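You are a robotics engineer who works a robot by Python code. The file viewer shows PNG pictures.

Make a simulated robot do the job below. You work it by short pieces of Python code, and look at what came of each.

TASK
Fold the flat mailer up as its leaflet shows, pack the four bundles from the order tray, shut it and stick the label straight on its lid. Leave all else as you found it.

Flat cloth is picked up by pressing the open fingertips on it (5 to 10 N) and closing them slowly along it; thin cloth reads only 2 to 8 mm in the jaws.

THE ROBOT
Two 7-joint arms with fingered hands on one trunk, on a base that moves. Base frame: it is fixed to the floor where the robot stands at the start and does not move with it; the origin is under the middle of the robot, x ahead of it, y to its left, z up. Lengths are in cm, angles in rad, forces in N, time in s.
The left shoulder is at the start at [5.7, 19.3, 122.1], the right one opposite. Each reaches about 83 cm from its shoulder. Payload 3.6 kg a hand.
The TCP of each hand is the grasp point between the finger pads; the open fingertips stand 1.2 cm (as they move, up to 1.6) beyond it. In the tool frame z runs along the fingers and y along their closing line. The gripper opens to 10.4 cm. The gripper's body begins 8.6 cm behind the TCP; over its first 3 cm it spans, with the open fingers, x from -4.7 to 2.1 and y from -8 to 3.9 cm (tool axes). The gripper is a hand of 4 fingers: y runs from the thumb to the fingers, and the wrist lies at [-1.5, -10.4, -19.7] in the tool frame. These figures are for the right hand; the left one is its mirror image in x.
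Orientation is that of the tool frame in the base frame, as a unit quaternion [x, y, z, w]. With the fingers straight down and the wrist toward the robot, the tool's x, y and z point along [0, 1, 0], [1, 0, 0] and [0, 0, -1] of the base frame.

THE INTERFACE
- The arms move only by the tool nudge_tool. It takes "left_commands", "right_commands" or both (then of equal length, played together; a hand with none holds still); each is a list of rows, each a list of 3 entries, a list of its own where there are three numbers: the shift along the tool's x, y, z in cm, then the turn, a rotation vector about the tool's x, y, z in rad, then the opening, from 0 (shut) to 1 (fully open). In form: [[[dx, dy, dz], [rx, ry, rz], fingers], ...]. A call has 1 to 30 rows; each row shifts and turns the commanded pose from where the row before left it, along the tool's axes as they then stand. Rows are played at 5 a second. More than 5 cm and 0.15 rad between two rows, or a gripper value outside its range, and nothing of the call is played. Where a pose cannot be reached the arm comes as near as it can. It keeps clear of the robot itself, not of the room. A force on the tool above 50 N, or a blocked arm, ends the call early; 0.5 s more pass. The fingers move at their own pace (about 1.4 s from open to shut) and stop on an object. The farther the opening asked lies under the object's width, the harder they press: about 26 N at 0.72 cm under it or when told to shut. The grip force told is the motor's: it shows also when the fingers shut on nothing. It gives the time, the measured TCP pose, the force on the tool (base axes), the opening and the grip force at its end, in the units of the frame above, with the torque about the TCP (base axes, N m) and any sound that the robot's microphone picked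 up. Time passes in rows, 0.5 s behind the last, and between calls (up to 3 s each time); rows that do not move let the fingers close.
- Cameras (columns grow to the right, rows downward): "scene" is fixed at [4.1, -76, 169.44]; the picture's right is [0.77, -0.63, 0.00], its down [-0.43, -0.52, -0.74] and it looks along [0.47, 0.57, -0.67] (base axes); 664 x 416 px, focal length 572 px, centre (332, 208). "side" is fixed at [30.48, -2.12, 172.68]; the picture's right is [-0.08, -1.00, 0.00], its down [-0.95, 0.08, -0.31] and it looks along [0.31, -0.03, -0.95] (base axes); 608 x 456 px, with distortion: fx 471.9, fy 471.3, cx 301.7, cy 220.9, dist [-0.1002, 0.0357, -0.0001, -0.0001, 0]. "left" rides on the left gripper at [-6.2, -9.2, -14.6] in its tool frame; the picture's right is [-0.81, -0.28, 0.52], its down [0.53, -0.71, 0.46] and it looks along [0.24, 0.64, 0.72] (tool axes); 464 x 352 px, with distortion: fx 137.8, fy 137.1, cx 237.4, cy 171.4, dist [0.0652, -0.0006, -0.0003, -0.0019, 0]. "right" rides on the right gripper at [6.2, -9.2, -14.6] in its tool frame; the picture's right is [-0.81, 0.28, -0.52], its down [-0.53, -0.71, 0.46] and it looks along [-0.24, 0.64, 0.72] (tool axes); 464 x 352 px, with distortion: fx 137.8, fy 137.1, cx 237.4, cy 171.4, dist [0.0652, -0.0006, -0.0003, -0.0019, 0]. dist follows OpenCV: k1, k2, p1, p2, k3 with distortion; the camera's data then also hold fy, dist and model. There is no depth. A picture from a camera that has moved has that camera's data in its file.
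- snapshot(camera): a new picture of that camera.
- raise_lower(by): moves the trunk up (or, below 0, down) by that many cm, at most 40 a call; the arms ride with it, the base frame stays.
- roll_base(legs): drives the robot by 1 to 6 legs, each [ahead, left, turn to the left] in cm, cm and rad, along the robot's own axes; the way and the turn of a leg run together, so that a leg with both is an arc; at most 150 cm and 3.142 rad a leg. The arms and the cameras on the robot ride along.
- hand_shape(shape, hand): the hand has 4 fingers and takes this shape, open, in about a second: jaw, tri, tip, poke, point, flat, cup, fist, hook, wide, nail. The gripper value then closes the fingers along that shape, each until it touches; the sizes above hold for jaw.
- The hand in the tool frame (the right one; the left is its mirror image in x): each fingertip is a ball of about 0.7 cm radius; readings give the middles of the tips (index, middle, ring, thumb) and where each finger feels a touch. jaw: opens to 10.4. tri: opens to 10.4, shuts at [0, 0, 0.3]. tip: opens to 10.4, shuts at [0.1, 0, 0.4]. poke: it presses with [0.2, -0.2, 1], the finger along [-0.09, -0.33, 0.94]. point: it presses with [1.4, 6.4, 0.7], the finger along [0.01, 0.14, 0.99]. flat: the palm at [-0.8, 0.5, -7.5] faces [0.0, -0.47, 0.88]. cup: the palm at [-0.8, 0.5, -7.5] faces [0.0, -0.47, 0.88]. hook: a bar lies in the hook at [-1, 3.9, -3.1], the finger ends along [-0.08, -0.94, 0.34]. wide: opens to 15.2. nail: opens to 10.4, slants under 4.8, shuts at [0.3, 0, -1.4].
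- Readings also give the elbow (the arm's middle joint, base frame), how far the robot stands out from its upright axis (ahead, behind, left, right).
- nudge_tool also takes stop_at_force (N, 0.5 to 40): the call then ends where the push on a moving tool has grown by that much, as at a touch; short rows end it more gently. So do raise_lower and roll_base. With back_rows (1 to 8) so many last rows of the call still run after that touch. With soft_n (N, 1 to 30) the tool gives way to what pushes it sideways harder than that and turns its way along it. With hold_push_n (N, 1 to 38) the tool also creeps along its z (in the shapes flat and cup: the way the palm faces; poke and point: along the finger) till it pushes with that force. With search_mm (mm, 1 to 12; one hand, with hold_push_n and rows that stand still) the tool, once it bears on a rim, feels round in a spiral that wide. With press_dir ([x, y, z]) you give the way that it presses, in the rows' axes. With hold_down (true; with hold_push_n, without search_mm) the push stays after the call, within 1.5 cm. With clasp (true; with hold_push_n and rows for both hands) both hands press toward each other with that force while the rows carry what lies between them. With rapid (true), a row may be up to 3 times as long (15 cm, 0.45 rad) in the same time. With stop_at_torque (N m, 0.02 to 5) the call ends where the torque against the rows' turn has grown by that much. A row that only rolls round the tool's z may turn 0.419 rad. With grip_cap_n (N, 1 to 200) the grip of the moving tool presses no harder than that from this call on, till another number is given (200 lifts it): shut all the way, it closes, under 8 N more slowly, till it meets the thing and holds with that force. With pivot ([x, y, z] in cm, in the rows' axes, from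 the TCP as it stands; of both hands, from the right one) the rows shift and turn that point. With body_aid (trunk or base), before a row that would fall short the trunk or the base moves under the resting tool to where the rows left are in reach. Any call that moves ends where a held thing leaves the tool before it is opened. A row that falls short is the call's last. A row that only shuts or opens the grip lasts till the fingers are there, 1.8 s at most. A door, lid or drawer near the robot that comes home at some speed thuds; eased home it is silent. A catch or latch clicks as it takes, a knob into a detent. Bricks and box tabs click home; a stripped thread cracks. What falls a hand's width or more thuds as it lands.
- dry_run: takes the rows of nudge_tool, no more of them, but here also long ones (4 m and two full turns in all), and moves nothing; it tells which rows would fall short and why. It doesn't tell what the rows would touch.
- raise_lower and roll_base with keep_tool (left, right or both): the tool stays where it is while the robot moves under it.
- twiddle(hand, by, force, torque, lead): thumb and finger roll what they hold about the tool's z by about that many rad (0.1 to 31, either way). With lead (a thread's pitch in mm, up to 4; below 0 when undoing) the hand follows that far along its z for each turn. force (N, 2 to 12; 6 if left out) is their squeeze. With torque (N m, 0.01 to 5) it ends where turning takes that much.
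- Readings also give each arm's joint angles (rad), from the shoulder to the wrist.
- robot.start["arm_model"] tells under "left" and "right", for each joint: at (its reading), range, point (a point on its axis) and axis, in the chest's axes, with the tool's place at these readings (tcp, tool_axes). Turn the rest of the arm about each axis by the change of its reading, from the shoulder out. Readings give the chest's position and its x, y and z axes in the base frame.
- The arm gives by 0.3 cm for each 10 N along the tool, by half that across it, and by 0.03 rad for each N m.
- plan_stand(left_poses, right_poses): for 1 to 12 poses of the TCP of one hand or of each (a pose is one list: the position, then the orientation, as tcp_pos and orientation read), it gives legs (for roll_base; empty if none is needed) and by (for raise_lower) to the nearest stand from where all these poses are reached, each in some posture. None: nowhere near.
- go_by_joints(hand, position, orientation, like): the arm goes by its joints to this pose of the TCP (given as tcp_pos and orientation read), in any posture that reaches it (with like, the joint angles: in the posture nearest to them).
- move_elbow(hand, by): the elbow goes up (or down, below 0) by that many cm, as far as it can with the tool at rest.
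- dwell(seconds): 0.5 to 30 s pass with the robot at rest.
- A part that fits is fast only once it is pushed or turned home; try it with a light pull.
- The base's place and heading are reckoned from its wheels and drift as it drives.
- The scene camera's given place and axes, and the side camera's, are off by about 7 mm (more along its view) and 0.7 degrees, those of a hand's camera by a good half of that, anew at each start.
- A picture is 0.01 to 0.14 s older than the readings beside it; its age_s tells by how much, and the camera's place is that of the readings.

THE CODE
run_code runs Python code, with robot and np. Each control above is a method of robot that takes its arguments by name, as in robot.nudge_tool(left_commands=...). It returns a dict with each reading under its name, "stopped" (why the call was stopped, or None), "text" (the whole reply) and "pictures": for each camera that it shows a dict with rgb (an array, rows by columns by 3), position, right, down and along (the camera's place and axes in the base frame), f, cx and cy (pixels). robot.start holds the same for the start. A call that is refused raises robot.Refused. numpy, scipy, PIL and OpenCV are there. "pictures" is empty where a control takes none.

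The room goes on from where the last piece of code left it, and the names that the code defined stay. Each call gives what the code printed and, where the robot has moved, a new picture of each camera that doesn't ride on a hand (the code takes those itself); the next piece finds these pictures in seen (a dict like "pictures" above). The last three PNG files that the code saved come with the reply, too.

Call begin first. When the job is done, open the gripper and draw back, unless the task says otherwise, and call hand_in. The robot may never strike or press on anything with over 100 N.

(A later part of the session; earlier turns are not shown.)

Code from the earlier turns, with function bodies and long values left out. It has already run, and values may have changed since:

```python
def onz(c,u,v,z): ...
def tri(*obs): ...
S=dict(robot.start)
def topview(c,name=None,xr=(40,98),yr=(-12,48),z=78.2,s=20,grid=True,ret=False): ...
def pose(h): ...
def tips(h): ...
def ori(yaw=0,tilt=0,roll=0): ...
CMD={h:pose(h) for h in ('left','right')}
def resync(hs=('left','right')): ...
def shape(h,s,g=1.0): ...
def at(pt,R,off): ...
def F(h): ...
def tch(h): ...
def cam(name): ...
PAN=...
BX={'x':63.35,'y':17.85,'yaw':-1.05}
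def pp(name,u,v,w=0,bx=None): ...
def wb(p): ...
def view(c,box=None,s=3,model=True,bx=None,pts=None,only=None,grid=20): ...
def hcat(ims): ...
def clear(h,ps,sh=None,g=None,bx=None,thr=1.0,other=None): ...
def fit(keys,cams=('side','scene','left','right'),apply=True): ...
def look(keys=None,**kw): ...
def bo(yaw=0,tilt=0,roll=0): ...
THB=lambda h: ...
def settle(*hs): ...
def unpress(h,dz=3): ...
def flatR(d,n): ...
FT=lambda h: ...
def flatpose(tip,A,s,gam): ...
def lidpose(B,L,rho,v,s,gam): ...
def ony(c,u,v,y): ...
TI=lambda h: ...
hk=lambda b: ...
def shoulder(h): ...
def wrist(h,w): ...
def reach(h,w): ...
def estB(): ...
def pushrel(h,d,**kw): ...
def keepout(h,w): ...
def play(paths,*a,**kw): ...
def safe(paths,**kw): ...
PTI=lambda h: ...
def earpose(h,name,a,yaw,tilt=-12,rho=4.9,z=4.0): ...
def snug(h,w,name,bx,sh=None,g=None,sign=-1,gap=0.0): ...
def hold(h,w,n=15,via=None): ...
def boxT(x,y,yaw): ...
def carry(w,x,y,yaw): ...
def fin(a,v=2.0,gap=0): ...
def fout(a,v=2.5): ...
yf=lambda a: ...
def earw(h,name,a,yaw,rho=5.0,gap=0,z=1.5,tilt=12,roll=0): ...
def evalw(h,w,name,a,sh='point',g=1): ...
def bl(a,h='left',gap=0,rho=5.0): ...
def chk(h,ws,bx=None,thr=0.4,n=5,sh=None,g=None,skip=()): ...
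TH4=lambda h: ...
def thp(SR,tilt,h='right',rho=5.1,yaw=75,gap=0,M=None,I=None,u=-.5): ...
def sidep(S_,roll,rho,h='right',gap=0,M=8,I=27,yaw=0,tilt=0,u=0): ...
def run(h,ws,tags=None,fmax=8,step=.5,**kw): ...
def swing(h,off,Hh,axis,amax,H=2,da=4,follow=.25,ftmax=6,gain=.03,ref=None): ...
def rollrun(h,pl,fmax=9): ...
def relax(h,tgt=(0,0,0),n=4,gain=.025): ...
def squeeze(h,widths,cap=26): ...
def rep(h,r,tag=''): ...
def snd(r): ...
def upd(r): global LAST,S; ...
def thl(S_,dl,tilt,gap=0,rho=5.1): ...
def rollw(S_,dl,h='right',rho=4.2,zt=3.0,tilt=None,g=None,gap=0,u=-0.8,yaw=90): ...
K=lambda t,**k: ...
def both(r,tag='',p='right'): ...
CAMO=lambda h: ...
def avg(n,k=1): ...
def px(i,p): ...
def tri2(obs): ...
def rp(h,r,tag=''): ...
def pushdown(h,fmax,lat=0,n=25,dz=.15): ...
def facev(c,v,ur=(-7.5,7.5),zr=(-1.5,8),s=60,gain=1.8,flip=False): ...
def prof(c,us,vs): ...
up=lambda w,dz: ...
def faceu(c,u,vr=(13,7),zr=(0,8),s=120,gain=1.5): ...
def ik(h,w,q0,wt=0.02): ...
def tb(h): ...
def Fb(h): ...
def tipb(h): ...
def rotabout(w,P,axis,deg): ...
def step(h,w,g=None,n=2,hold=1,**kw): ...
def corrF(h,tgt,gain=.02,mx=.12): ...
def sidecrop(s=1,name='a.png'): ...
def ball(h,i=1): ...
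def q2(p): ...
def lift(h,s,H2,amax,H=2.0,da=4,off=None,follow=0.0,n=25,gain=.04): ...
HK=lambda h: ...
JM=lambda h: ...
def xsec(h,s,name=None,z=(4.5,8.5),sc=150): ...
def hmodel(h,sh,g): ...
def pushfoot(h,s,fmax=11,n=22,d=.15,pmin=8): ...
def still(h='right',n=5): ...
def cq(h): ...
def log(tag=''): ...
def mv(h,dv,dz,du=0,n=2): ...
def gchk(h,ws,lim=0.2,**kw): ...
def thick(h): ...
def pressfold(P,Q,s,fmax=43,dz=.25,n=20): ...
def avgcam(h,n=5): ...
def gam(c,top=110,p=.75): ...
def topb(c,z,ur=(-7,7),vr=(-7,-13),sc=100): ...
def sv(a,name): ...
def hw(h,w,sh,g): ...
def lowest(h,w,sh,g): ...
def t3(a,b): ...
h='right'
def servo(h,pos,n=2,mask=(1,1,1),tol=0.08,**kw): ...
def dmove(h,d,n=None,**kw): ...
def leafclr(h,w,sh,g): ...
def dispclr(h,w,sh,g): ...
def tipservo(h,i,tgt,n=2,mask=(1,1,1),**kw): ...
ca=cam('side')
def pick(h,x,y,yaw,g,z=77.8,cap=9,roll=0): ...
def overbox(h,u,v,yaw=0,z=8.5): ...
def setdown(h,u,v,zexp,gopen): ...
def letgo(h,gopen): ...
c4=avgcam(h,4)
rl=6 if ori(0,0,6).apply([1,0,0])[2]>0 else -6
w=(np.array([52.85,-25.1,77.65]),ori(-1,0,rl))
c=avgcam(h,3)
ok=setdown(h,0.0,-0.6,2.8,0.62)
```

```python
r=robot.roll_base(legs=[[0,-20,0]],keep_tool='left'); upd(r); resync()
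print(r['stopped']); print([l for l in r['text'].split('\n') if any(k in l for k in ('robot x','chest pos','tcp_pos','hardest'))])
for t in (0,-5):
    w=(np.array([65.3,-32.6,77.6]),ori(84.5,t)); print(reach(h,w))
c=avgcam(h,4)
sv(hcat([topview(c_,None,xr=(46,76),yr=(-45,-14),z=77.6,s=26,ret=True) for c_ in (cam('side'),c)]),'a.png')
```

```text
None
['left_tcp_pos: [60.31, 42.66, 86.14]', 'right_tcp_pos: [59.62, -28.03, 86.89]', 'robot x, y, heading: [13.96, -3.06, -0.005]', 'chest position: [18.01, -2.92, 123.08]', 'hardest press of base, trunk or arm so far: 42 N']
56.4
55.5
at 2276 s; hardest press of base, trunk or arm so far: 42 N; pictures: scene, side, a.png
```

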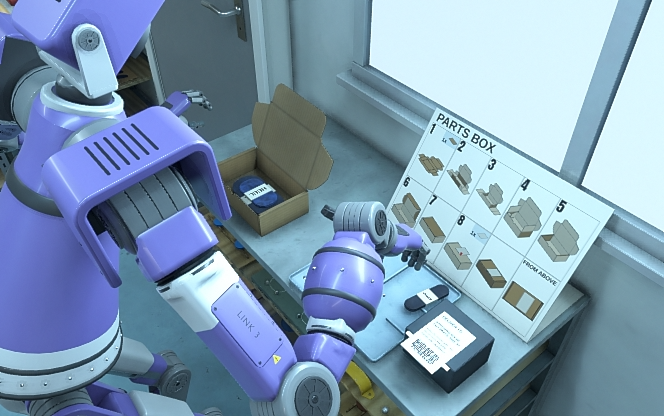

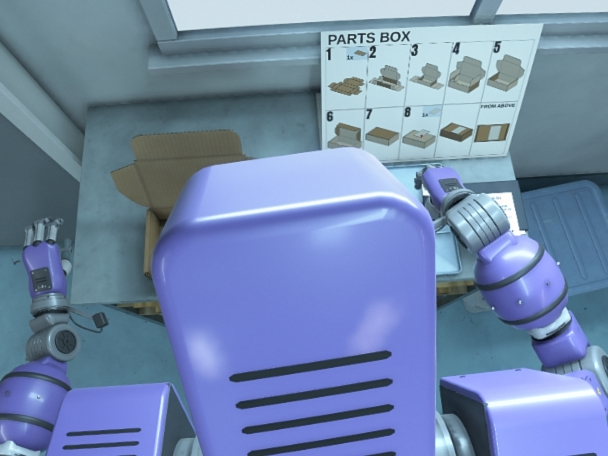

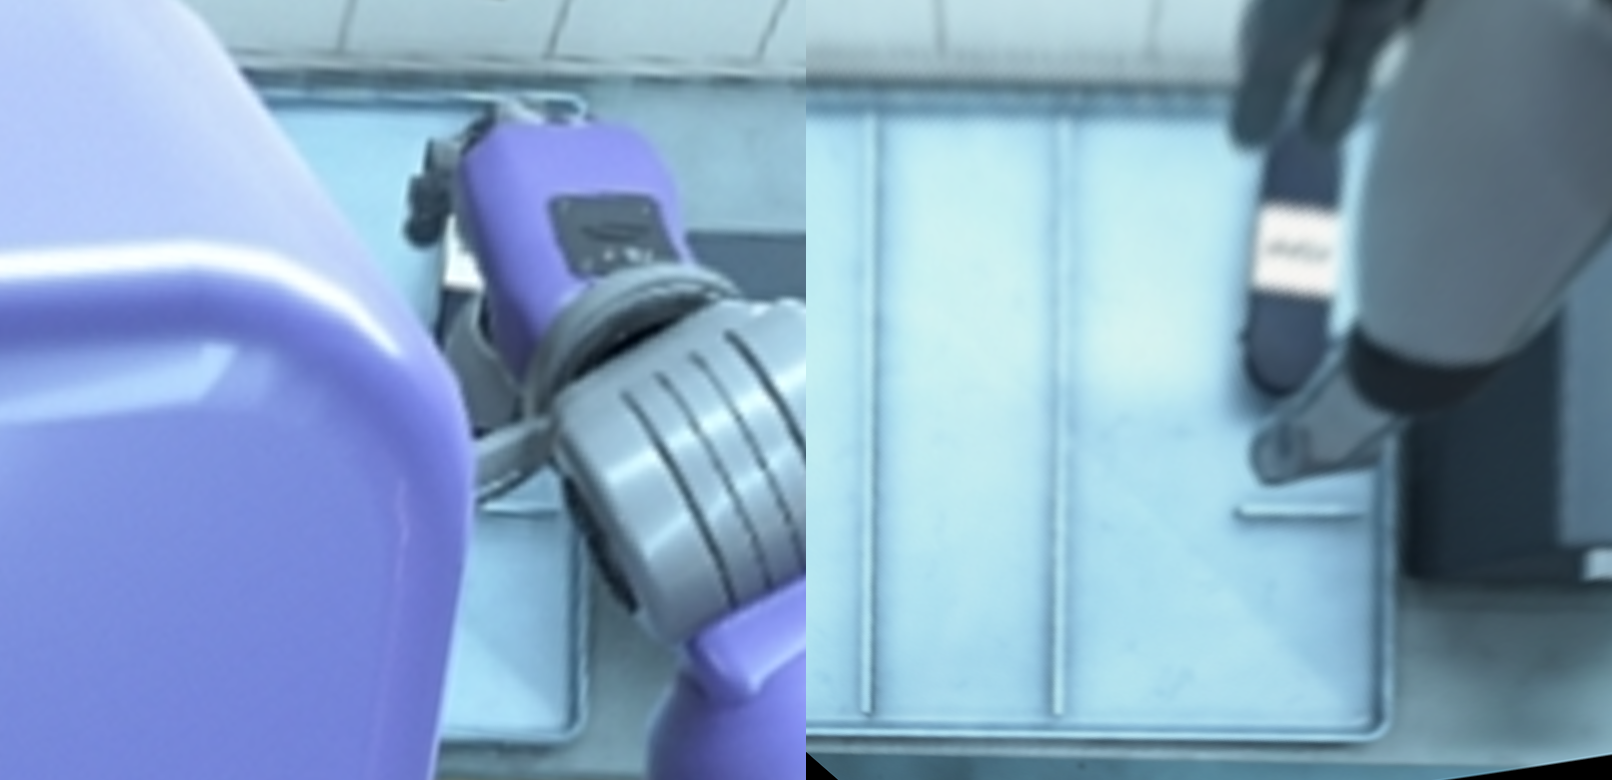

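```python
c5=c
sv(view(ca,(440,160,540,260),10,model=False),'a.png')
sv(view(cam('scene'),(385,275,505,405),8,model=False),'b.png')
sv(view(c4,(220,240,370,352),8,model=False),'c.png')
```

```text
at 2276 s; hardest press of base, trunk or arm so far: 42 N; pictures: a.png, b.png, c.png
```

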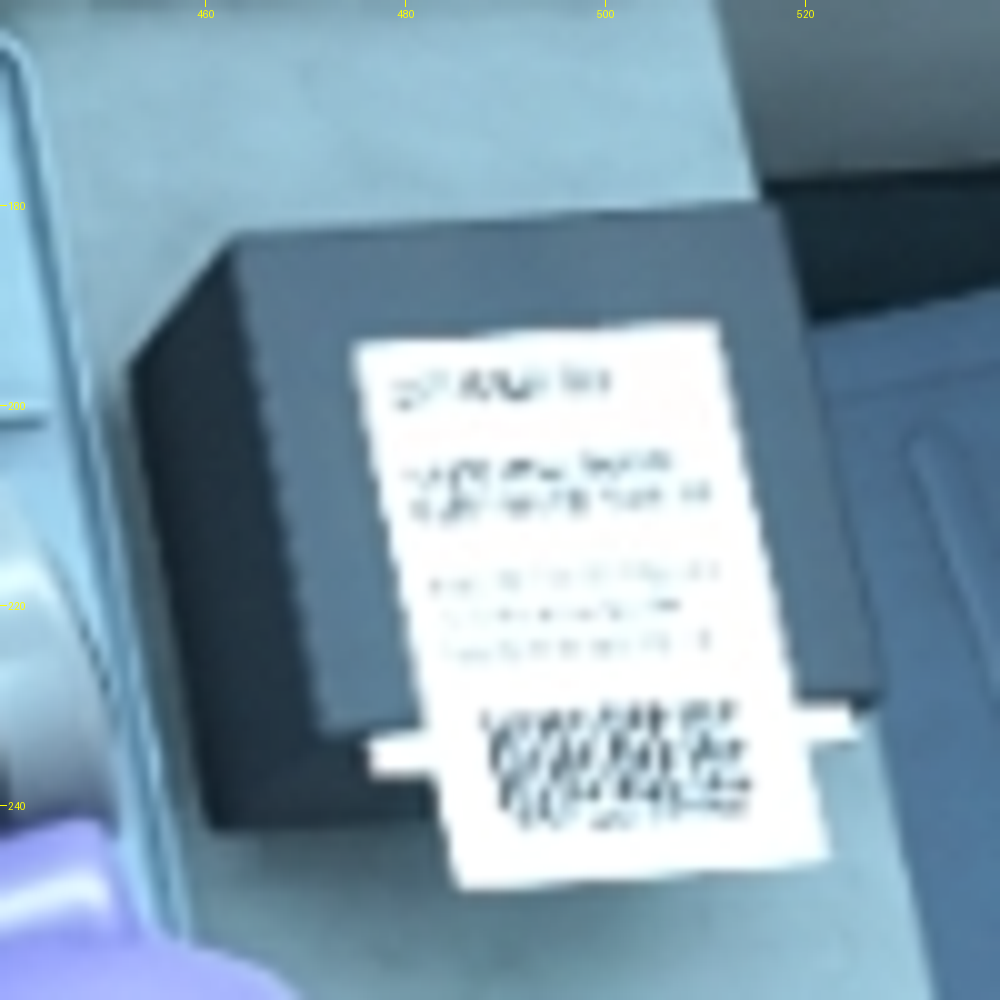

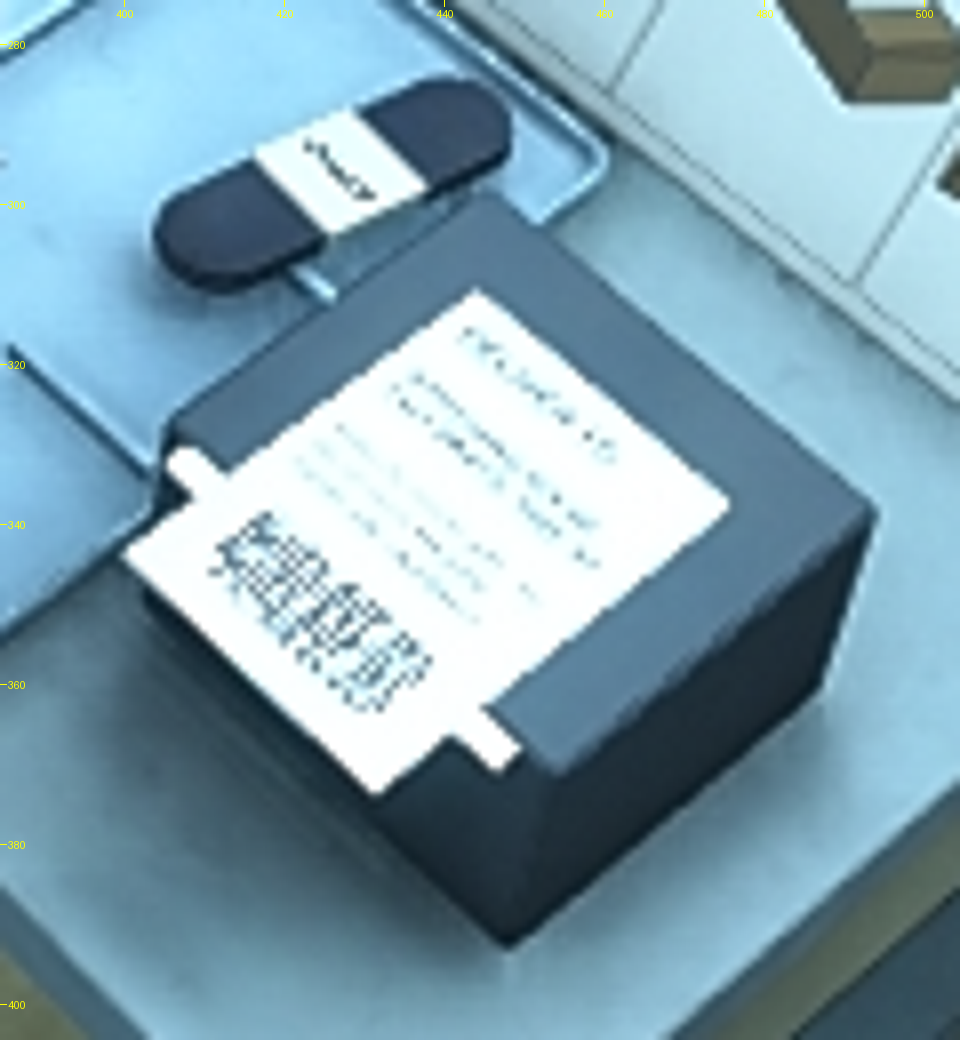

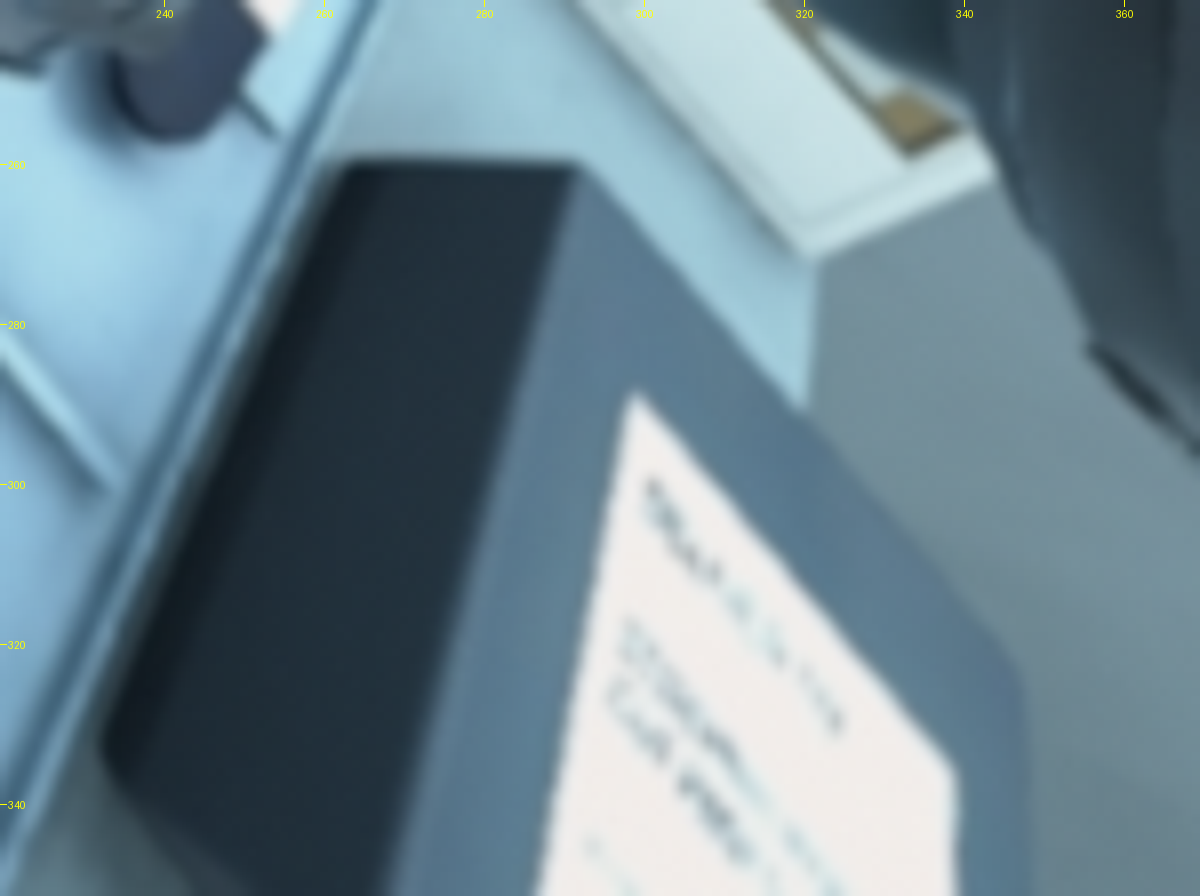

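```python
cc=cam('scene')
def sd(x,y): return (ca,440+x/10-0.5,160+y/10-0.5)
def sc(x,y): return (cc,385+x/8-0.5,275+y/8-0.5)
for n,a,b in [('top FL',(236,233),(490,192)),('top FR',(778,200),(878,512)),('top NL',(320,735),(166,418)),('top NR',(882,692),(555,778)),
  ('lab FL',(351,341),(478,288)),('lab FR',(718,320),(733,504)),('lab NL',(459,892),(122,553)),('lab NR',(833,858),(378,797)),('lip L',(370,780),(162,465)),('lip R',(862,738),(498,774))]:
    print(n,tri(sd(*a),sc(*b)))
print(tri(sd(236,233),sc(490,192),(c4,220+580/8-0.5,240+160/8-0.5)))
print(tri(sd(351,341),sc(478,288),(c4,220+636/8-0.5,240+388/8-0.5)))
# GRIP band corners
g_=[((256,152),(600,210)),((352,108),(685,214)),((428,190),(676,302)),((333,236),(594,294))]
from itertools import permutations
for a in ((256,152),(352,108),(428,190),(333,236)):
    print(a,[onz(cc,385+a[0]/8-0.5,275+a[1]/8-0.5,z).round(2) for z in (77.3,77.6,77.9)])
```

```text
top FL (array([ 64.81, -38.11,  83.44]), [0.08, 0.08])
top FR (array([ 64.61, -49.76,  83.42]), [0.08, 0.08])
top NL (array([ 54.1 , -37.74,  83.5 ]), [0.0, 0.0])
top NR (array([ 53.97, -49.52,  83.3 ]), [0.05, 0.05])
lab FL (array([ 62.21, -39.94,  83.71]), [0.03, 0.03])
lab FR (array([ 61.98, -47.67,  83.83]), [0.04, 0.04])
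lab NL (array([ 50.61, -39.78,  83.78]), [0.0, 0.0])
lab NR (array([ 50.57, -47.52,  83.65]), [0.06, 0.06])
lip L (array([ 53.11, -38.58,  83.49]), [0.01, 0.01])
lip R (array([ 52.99, -48.75,  83.54]), [0.06, 0.06])
(array([ 64.78, -38.12,  83.39]), [0.12, 0.05, 0.09])
(array([ 62.11, -39.97,  83.78]), [0.11, 0.01, 0.11])
(256, 152) [array([ 65.45, -30.61,  77.3 ]), array([ 65.24, -30.76,  77.6 ]), array([ 65.04, -30.91,  77.9 ])]
(352, 108) [array([ 68.41, -31.2 ,  77.3 ]), array([ 68.2 , -31.35,  77.6 ]), array([ 67.99, -31.5 ,  77.9 ])]
(428, 190) [array([ 67.91, -34.3 ,  77.3 ]), array([ 67.7 , -34.43,  77.6 ]), array([ 67.49, -34.57,  77.9 ])]
(333, 236) [array([ 64.96, -33.74,  77.3 ]), array([ 64.76, -33.88,  77.6 ]), array([ 64.57, -34.02,  77.9 ])]
at 2276 s; hardest press of base, trunk or arm so far: 42 N; pictures: none, as the robot has not moved
```

```python
def dispclr(h,w,sh,g):
    P,r,l=hw(h,w,sh,g); out=[]
    for lo,hi in ((np.array([53.0,-50,70]),np.array([64.9,-37.7,83.55])),(np.array([50.5,-47.8,83.6]),np.array([62.3,-39.7,83.9]))):
        d=np.linalg.norm(np.maximum(0,np.maximum(lo-P,P-hi)),axis=1)-r; i=np.argmin(d); out.append((round(float(d[i]),2),str(l[i])))
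    return out
shape(h,'tri',0.42)
Rg=ori(84,-2,7)
w=(np.array([66.0,-32.7,77.75]),Rg)
print(dispclr(h,w,'tri',0.42),leafclr(h,w,'tri',0.42),reach(h,w))
print(np.round(S['right_fingertips'],2))
r=safe({h:[(np.array([62.,-29,87]),ori(42,0,3)),(np.array([66.0,-32.2,83]),Rg)]},step=2.5)
r=step(h,(np.array([66.0,-32.6,79.6]),Rg),n=5,hold=2,stop_at_force=3)
print(servo(h,(66.0,-32.7,79.6)),np.round(tips(h),2),pose(h)[1].as_matrix().round(3),Rg.as_matrix().round(3))
c=avgcam(h,3)
sv(view(c,(120,90,340,290),5,model=False),'a.png')
sv(topview(c,None,xr=(58,74),yr=(-40,-24),z=77.6,s=50,ret=True),'b.png')
```

```text
[(0.63, 'thumb'), (3.86, 'thumb')] (np.float64(5.11), 'mid') 58.8
[[ 0.81  5.75  0.31]
 [-0.87  5.86  0.38]
 [-2.62 -0.72 -5.19]
 [-0.03 -6.01  0.1 ]]
[ 65.98 -32.72  79.56] [[ 65.43 -29.78  79.18]
 [ 67.14 -29.93  78.92]
 [ 68.99 -33.6   84.73]
 [ 65.62 -35.69  79.38]] [[-0.99  0.1  -0.12]
 [ 0.11  0.99 -0.03]
 [ 0.12 -0.04 -0.99]] [[-0.99  0.1  -0.12]
 [ 0.1   0.99 -0.02]
 [ 0.12 -0.04 -0.99]]
at 2283 s; hardest press of base, trunk or arm so far: 42 N; pictures: scene, side, a.png, b.png
```

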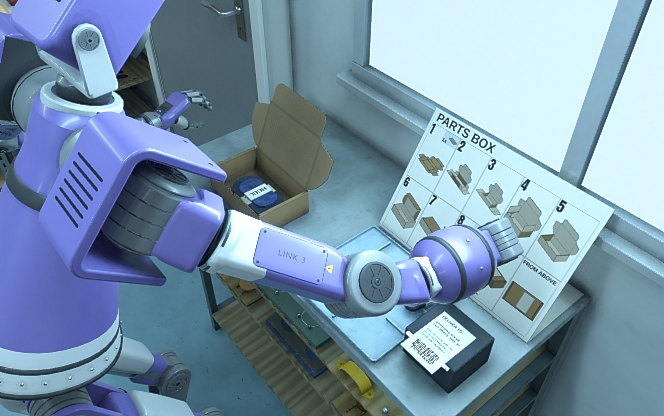

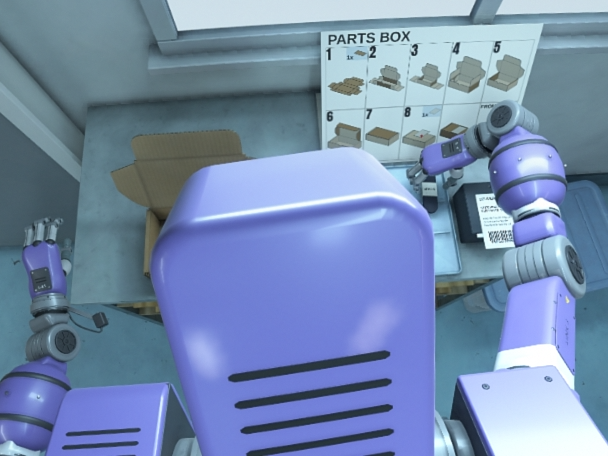

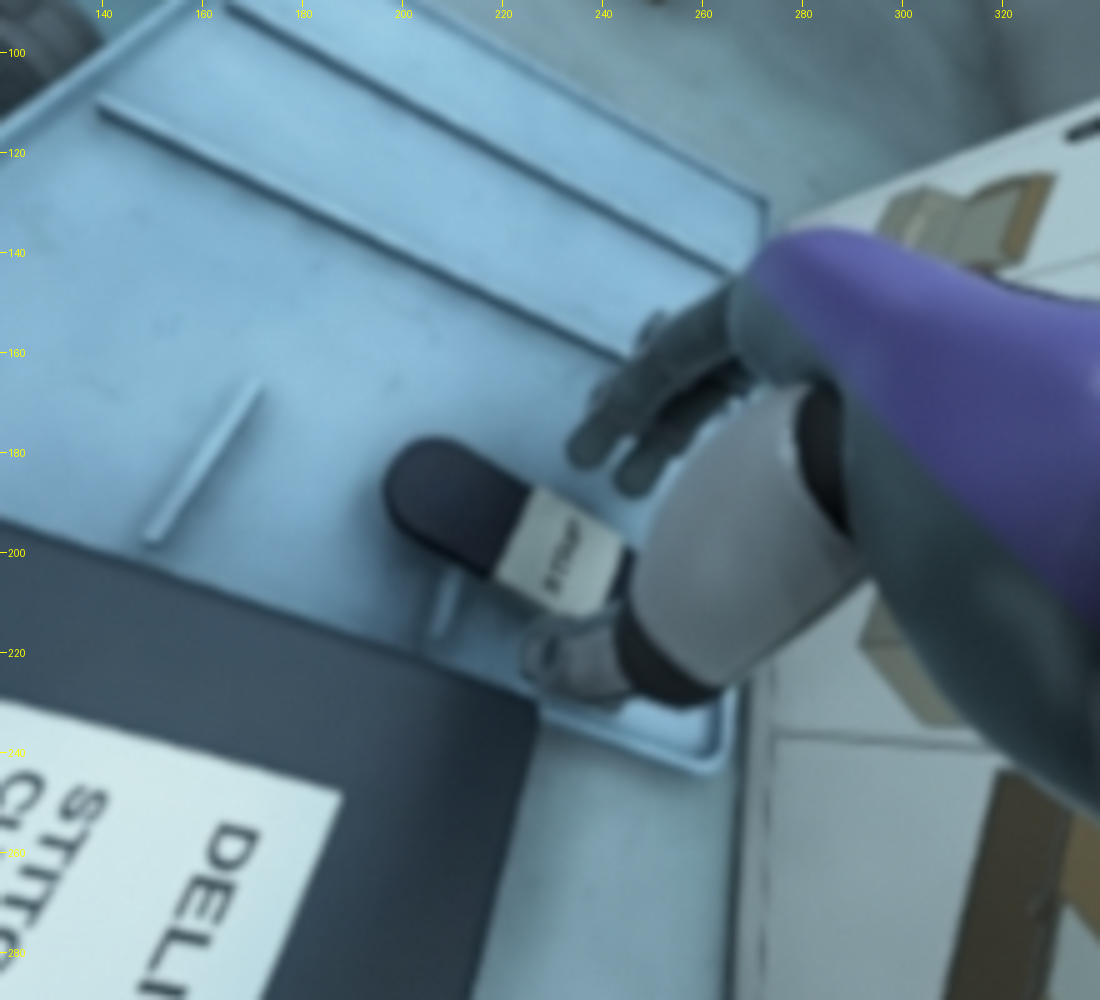

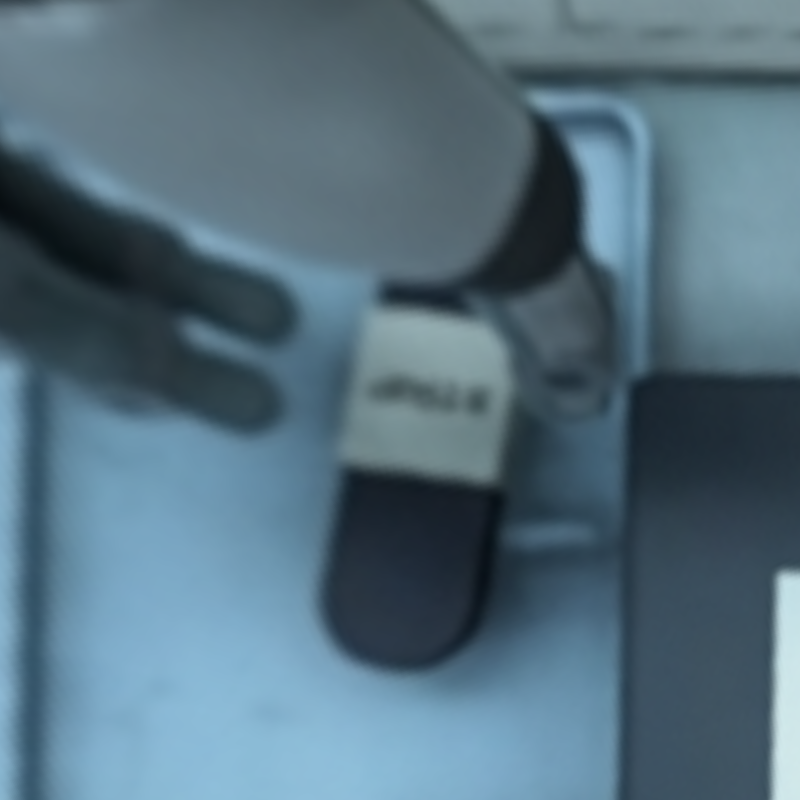

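```python
r=step(h,(CMD[h][0]+np.array([0,0.25,0]),CMD[h][1]),g=0.375,n=3,hold=2)
print(servo(h,(66.0,-32.45,79.5),n=1),np.round(tips(h),2))
r=dmove(h,(0,0,-1.7),n=6,stop_at_force=3); print(r['stopped'],pose(h)[0],F(h),tch(h)); print(np.round(tips(h),2))
if pose(h)[0][2]<78.05:
    r=step(h,CMD[h],g=0.0,n=5,hold=2,grip_cap_n=7)
    print(r[h+'_gripper_width'],r[h+'_grasp_force'],tch(h),F(h),pose(h)[0])
    r=dmove(h,(0,0.6,2.5),n=5); print(r['stopped'],r[h+'_gripper_width'],r[h+'_grasp_force'],tch(h),F(h))
c=avgcam(h,3)
sv(view(c,(120,90,340,290),5,model=False),'a.png')
```

```text
[ 65.88 -32.45  79.52] [[ 65.34 -29.73  79.07]
 [ 67.04 -29.84  78.84]
 [ 68.89 -33.33  84.69]
 [ 65.53 -35.14  79.37]]
None [ 66.04 -32.53  77.86] [ 0.7 -0.2  1.8] [None, [67.4, -30.17, 76.4], None, None]
[[ 65.49 -29.81  77.41]
 [ 67.19 -29.92  77.18]
 [ 69.06 -33.41  83.03]
 [ 65.7  -35.22  77.71]]
2.65 7.6 [[65.26, -31.03, 77.41], [67.07, -31.06, 77.22], None, [65.89, -34.05, 77.57]] [ 0.7 -0.3  0.9] [ 66.1  -32.51  77.82]
None 2.64 7.5 [[65.02, -30.42, 79.92], [66.84, -30.69, 79.62], None, [65.7, -33.5, 80.01]] [-0.7 -0.2 -0.6]
at 2291 s; hardest press of base, trunk or arm so far: 42 N; pictures: scene, side, a.png
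```

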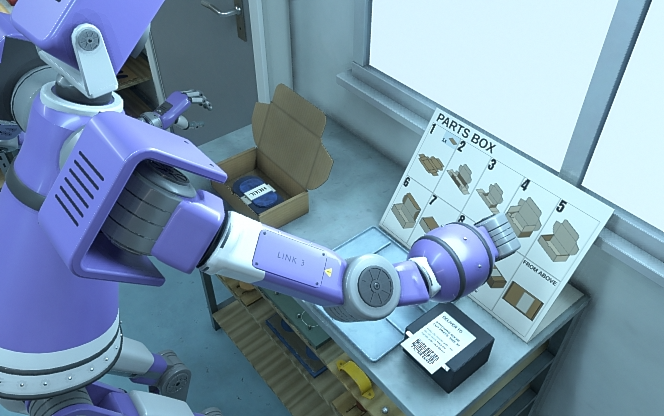

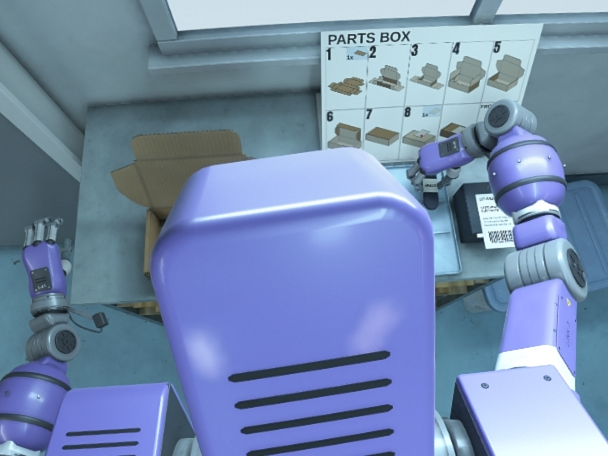

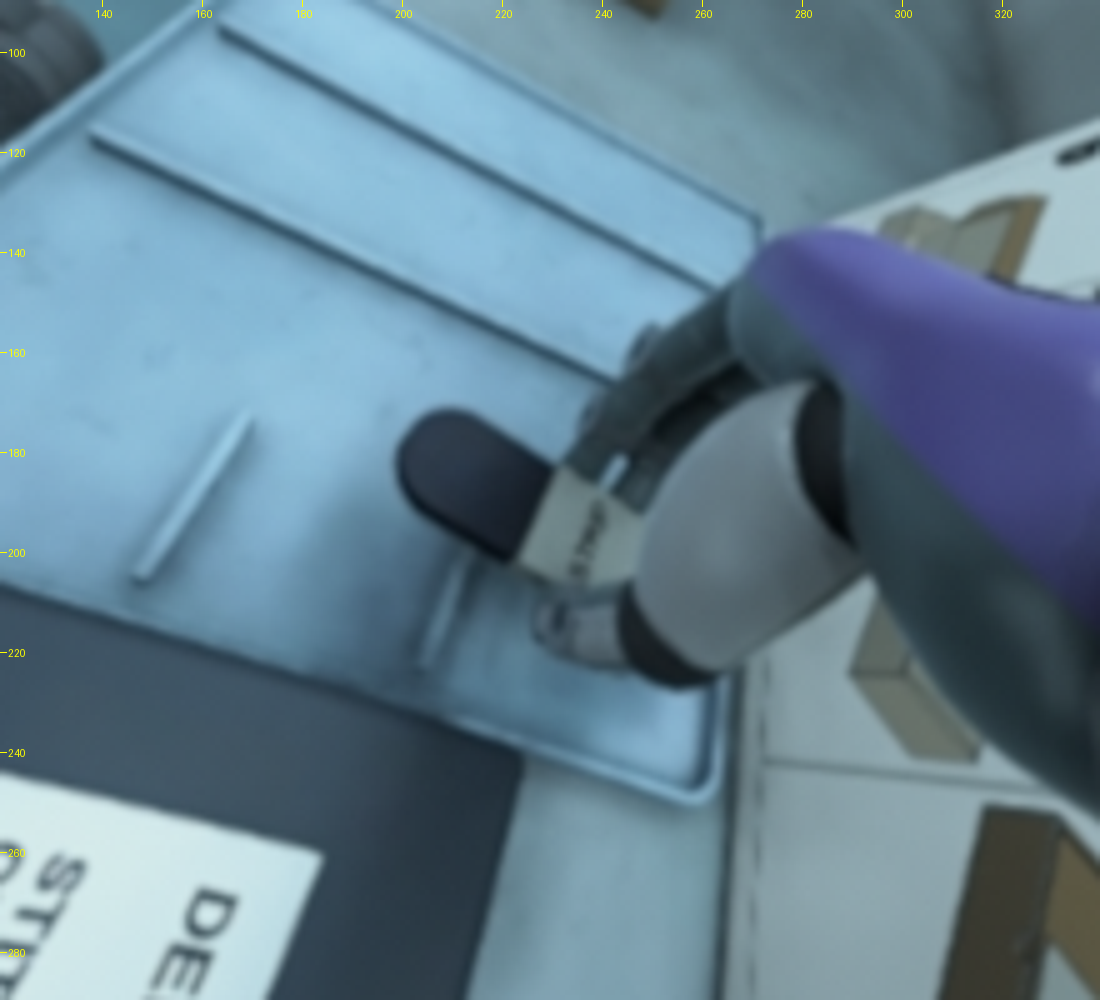

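```python
r=safe({h:[(np.array([65.,-30,86]),Rg),(np.array([62.,-29,87]),ori(42,0,3)),(np.array([58.,-29,87]),ori(0,0))]},step=2.0,rstep=0.1)
print(tch(h))
r=robot.roll_base(legs=[[0.2,20,0]],keep_tool='left'); upd(r); resync()
print(r['stopped']); print([l for l in r['text'].split('\n') if any(k in l for k in ('robot x','chest pos','tcp_pos','hardest'))])
print(tch(h))
look()
```

```text
[[59.19, -28.23, 86.42], [59.02, -29.95, 86.49], None, [56.15, -29.23, 86.55]]
None
['left_tcp_pos: [60.53, 42.67, 86.18]', 'right_tcp_pos: [58.05, -9.24, 86.97]', 'robot x, y, heading: [14.56, 17.13, -0.008]', 'chest position: [18.41, 17.24, 123.02]', 'hardest press of base, trunk or arm so far: 42 N']
[[59.43, -8.34, 86.59], [59.52, -10.07, 86.67], None, [56.55, -9.26, 86.73]]
at 2300 s; hardest press of base, trunk or arm so far: 42 N; pictures: scene, side, a.png, b.png
```

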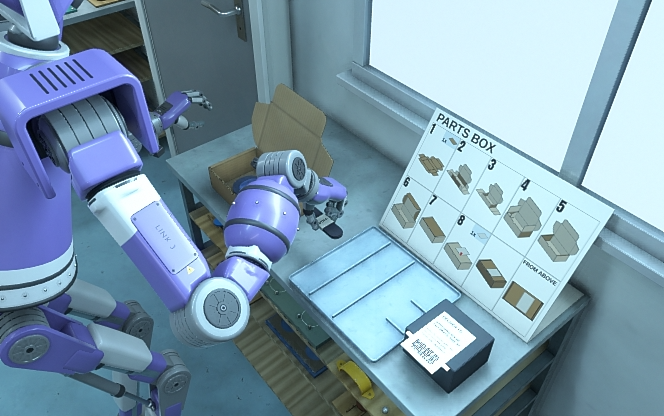

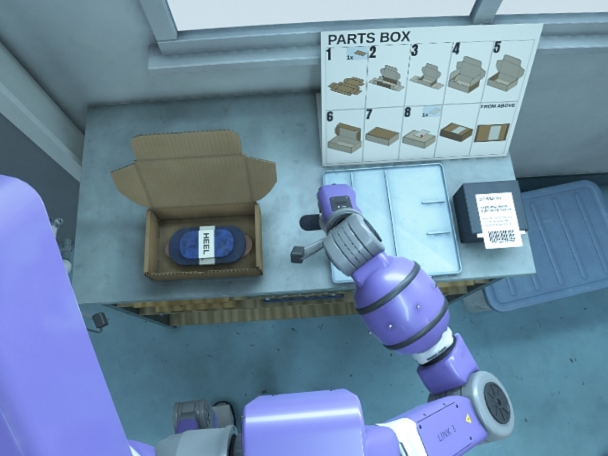

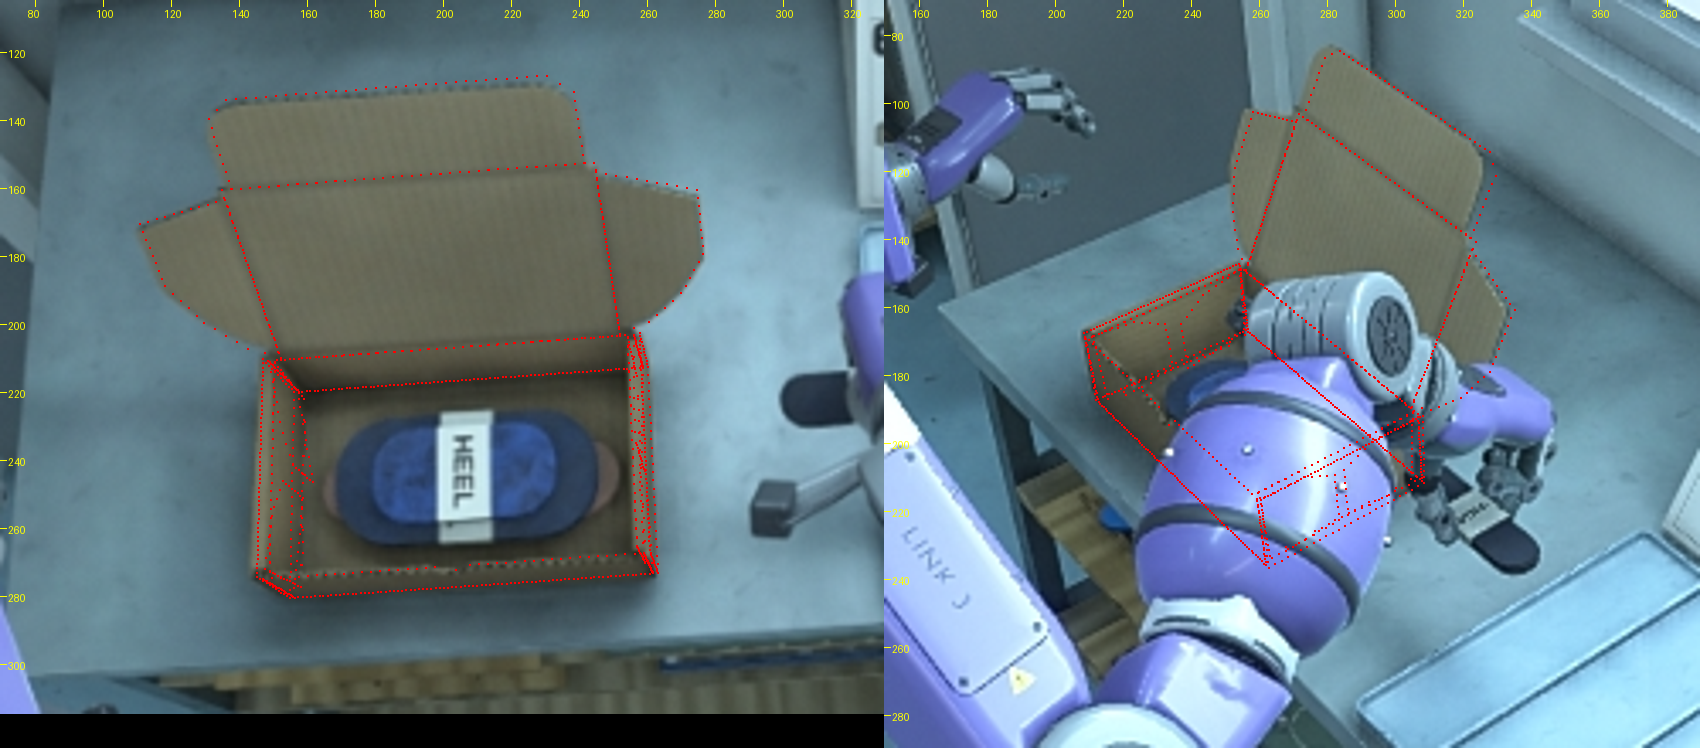

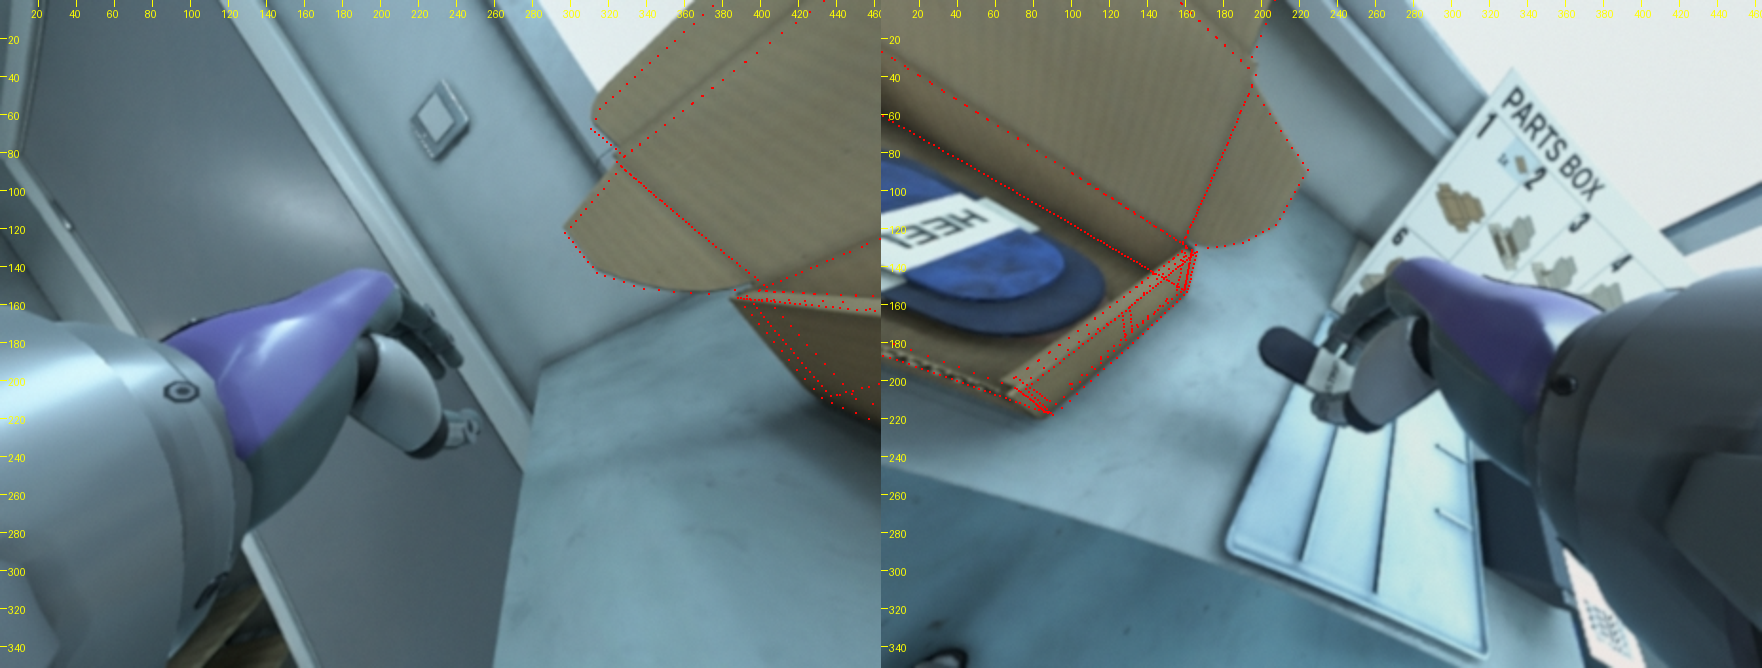

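```python
overbox(h,-0.1,0.2)
ok=setdown(h,-0.1,0.2,3.7,0.40)
print(ok)
if ok:
    r=safe({h:[(np.array([58.,-6,87]),ori(10,0))]},step=3)
    sv(topb(cam('side'),3.5,ur=(-8,8),vr=(13,-13),sc=40),'b.png')
print(PAN); print(BX)
```

```text
{}
2.65 [-0.04  0.31  8.44] [[1.44, 1.21, 8.05], [1.37, -0.45, 8.16], None, [-1.54, 0.26, 8.17]]
None [-0.14  0.39  4.86] [ 0.5 -0.1 -0.1]
STOP stopped in row 7 (right hand): the force on the tool changed by as much as was asked; the commanded pose now lies on the row's line, as far along as the tool got
True [0.06 0.09 3.94] [-0.5  0.1 -0.1] [[2.05, 0.99, 3.55], [1.97, -0.74, 3.63], [-0.32, -2.48, 10.41], [-2.05, 0.2, 3.59]]
None [-0.3 -0.4 -0.3]
None None
None None
True
{'base': (None, None, None, [(-6.65, -11.3), (6.65, -11.3), (6.65, 11.3), (-6.65, 11.3)]), 'F': ('base', (-6.65, 0), (-1, 0), [(-6.65, -11), (-6.65, 11), (-12.9, 11), (-12.9, 1), (-11.9, 0), (-12.9, -1), (-12.9, -11)]), 'B': ('base', (6.65, 0), (1, 0), [(6.65, -11), (6.65, 11), (12.95, 11), (12.95, -11)]), 'Lid': ('B', (12.95, 0), (1, 0), [(12.95, -10.2), (12.95, 10.2), (25.75, 10.2), (25.75, -10.2)]), 'T': ('Lid', (25.75, 0), (1, 0), [(25.75, -9.65), (25.75, 9.65), (30.3, 9.65), (31.4, 8.4), (31.4, -8.4), (30.3, -9.65)]), 'FL': ('F', (0, 11), (0, 1), [(-6.95, 11), (-6.95, 17.2), (-11.2, 17.2), (-12.5, 14.8), (-12.7, 11)]), 'BL': ('B', (0, 11), (0, 1), [(6.95, 11), (6.95, 17.2), (11.2, 17.2), (12.5, 14.8), (12.7, 11)]), 'WL': ('Lid', (0, 10.2), (0, 1), [(13.1, 10.2), (13.9, 12), (16, 14.1), (18.9, 15.6), (23.5, 15.6), (25.1, 10.2)]), 'SL': ('base', (0, 11.3), (0, 1), [(-6.65, 11.3), (6.65, 11.3), (6.65, 17.63), (-6.65, 17.63)]), 'ML': ('SL', (0, 17.63), (0, 1), [(-6.4, 17.63), (6.4, 17.63), (6.4, 18.35), (-6.4, 18.35)]), 'IL': ('ML', (0, 18.35), (0, 1), [(-6.35, 18.35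), (6.35, 18.35), (6.05, 24.45), (4.7, 24.45), (4.6, 24.75), (2.4, 24.75), (2.3, 24.45), (-2.3, 24.45), (-2.4, 24.75), (-4.6, 24.75), (-4.7, 24.45), (-6.05, 24.45)]), 'FR': ('F', (0, -11), (0, -1), [(-6.95, -11), (-6.95, -17.2), (-11.2, -17.2), (-12.5, -14.8), (-12.7, -11)]), 'BR': ('B', (0, -11), (0, -1), [(6.95, -11), (6.95, -17.2), (11.2, -17.2), (12.5, -14.8), (12.7, -11)]), 'WR': ('Lid', (0, -10.2), (0, -1), [(13.1, -10.2), (13.9, -12), (16, -14.1), (18.9, -15.6), (23.5, -15.6), (25.1, -10.2)]), 'SR': ('base', (0, -11.3), (0, -1), [(-6.65, -11.3), (6.65, -11.3), (6.65, -17.63), (-6.65, -17.63)]), 'MR': ('SR', (0, -17.63), (0, -1), [(-6.4, -17.63), (6.4, -17.63), (6.4, -18.35), (-6.4, -18.35)]), 'IR': ('MR', (0, -18.35), (0, -1), [(-6.35, -18.35), (6.35, -18.35), (6.05, -24.45), (4.7, -24.45), (4.6, -24.75), (2.4, -24.75), (2.3, -24.45), (-2.3, -24.45), (-2.4, -24.75), (-4.6, -24.75), (-4.7, -24.45), (-6.05, -24.45)])}
{'x': 58.1, 'y': 15.54, 'yaw': -0.75, 'F': 89, 'B': 91, 'Lid': -28.08, 'T': -1.43, 'FL': 95, 'BL': 100, 'WL': -5.31, 'SL': 90, 'ML': 90, 'IL': 90, 'FR': 91, 'BR': 93, 'WR': 0.9, 'SR': 89.5, 'MR': 92, 'IR': 88}
at 2319 s; hardest press of base, trunk or arm so far: 42 N; pictures: scene, side, b.png
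```

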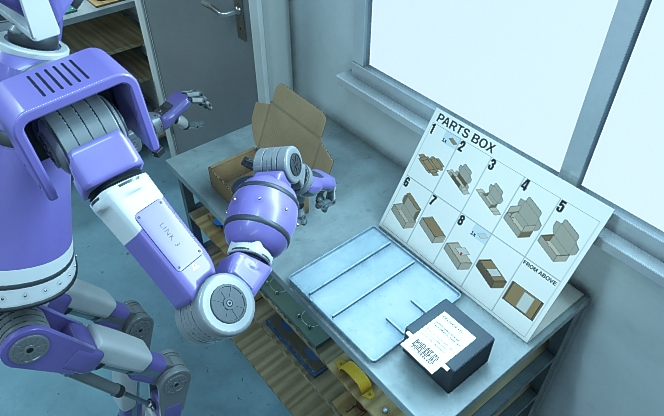

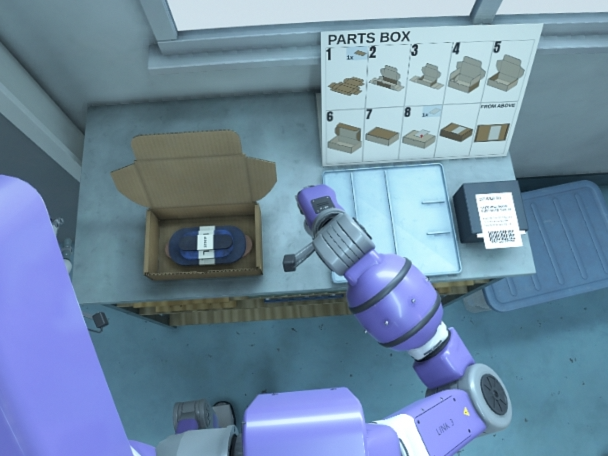

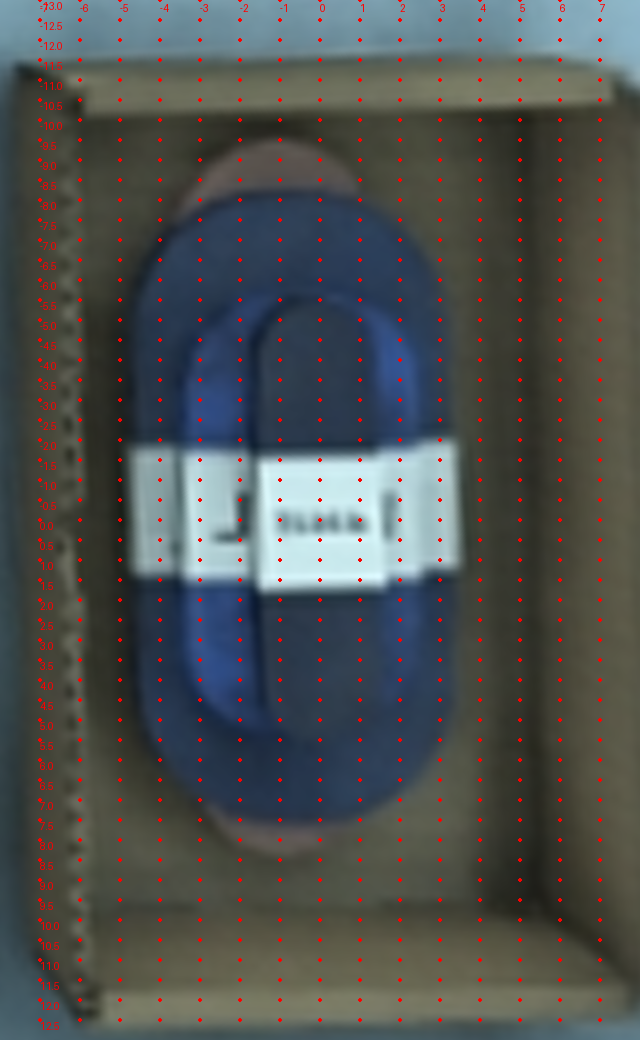

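```python
print(fit(['x','y','yaw','Lid','T','WL','WR'],cams=('side','scene','left','right')))
print(BX)
def wingtip(name,a,s=8.3,rho=4.2,off=-0.9,lid=None):
    bx=dict(BX); bx[name]=a
    if lid is not None: bx['Lid']=lid
    sg=1 if name=='WL' else -1
    return pp(name,12.95+s,sg*(10.2+rho),off,bx),bx
for a in (0,45,90,125): print(a,wb(wingtip('WR',a)[0]).round(1))
for yaw,tilt,roll in [(90,30,0),(100,40,0),(105,45,0),(90,30,20),(90,30,-20),(0,-15,0),(30,-15,0),(60,0,0),(60,0,20),(80,20,25)]:
    R=bo(yaw,tilt,roll); out=[]
    for a in (0,30,60,90,128):
        p,bx=wingtip('WR',a); w=at(p,R,PTI('right'))
        c=clear('right',w,'point',1.0,bx,thr=0.5); out.append({k:v for k,v in c.items()})
    print((yaw,tilt,roll),R.apply([0,0,1]).round(2),reach('right',w),out)
```

```text
fit {'x': 58.07, 'y': 15.77, 'yaw': -2.4, 'Lid': -25.76, 'T': -2.13, 'WL': 1.04, 'WR': -9.01} +- [0.03 0.02 0.14 0.3  1.3  1.74 2.7 ]
None
{'x': 58.07, 'y': 15.77, 'yaw': -2.4, 'F': 89, 'B': 91, 'Lid': -25.76, 'T': -2.13, 'FL': 95, 'BL': 100, 'WL': 1.04, 'SL': 90, 'ML': 90, 'IL': 90, 'FR': 91, 'BR': 93, 'WR': -9.01, 'SR': 89.5, 'MR': 92, 'IR': 88}
0 [ 10.8 -14.4  13.6]
45 [  7.9 -13.8  15. ]
90 [  6.2 -11.1  15.7]
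125 [ 6.4 -8.5 15.6]
(90, 30, 0) [ 0.02  0.5  -0.87] 53.1 [{'WR-index': -0.9}, {'WR-index': -0.3}, {'WR-index': 0.0}, {'WR-index': 0.0}, {'WR-index': -0.0}]
(100, 40, 0) [-0.09  0.64 -0.77] 58.9 [{'WR-index': -0.5}, {'WR-index': -0.0}, {'WR-index': 0.0}, {'WR-index': 0.0}, {'WR-index': 0.0}]
(105, 45, 0) [-0.15  0.69 -0.71] 61.7 [{'WR-index': -0.4}, {'WR-index': 0.0}, {'WR-index': 0.0}, {'WR-index': 0.0}, {'WR-index': 0.0}]
(90, 30, 20) [-0.28  0.51 -0.81] 56.2 [{'WR-index': -0.2}, {'WR-index': 0.1}, {'WR-index': 0.0}, {'WR-index': 0.0}, {'WR-index': -0.0}]
(90, 30, -20) [ 0.32  0.49 -0.81] 50.2 [{'WR-index': -0.8}, {'WR-index': -0.8}, {'WR-index': -0.1}, {'WR-index': 0.0}, {'WR-index': 0.0}]
(0, -15, 0) [-0.26  0.01 -0.97] 34.6 [{'WR-index': -0.4}, {'WR-index': -0.3}, {'WR-index': -0.1}, {'WR-index': -0.0}, {'WR-index': -0.0}]
(30, -15, 0) [-0.23 -0.12 -0.97] 36.5 [{'WR-index': -0.5}, {'WR-index': -0.5}, {'WR-index': -0.5}, {'WR-index': -0.4}, {'WR-index': -0.3}]
(60, 0, 0) [ 0.  0. -1.] 39.7 [{'WR-index': -1.0}, {'WR-index': -0.9}, {'WR-index': -0.6}, {'WR-index': -0.3}, {'WR-index': -0.0}]
(60, 0, 20) [-0.29  0.18 -0.94] 46.2 [{'WR-index': -0.2}, {'WR-index': -0.1}, {'WR-index': -0.0}, {'WR-index': -0.0}, {'WR-index': -0.0}]
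(80, 20, 25) [-0.31  0.42 -0.85] 53.3 [{'WR-index': -0.1}, {'WR-index': 0.1}, {'WR-index': 0.0}, {'WR-index': 0.0}, {'WR-index': -0.0}]
at 2319 s; hardest press of base, trunk or arm so far: 42 N; pictures: none, as the robot has not moved
```

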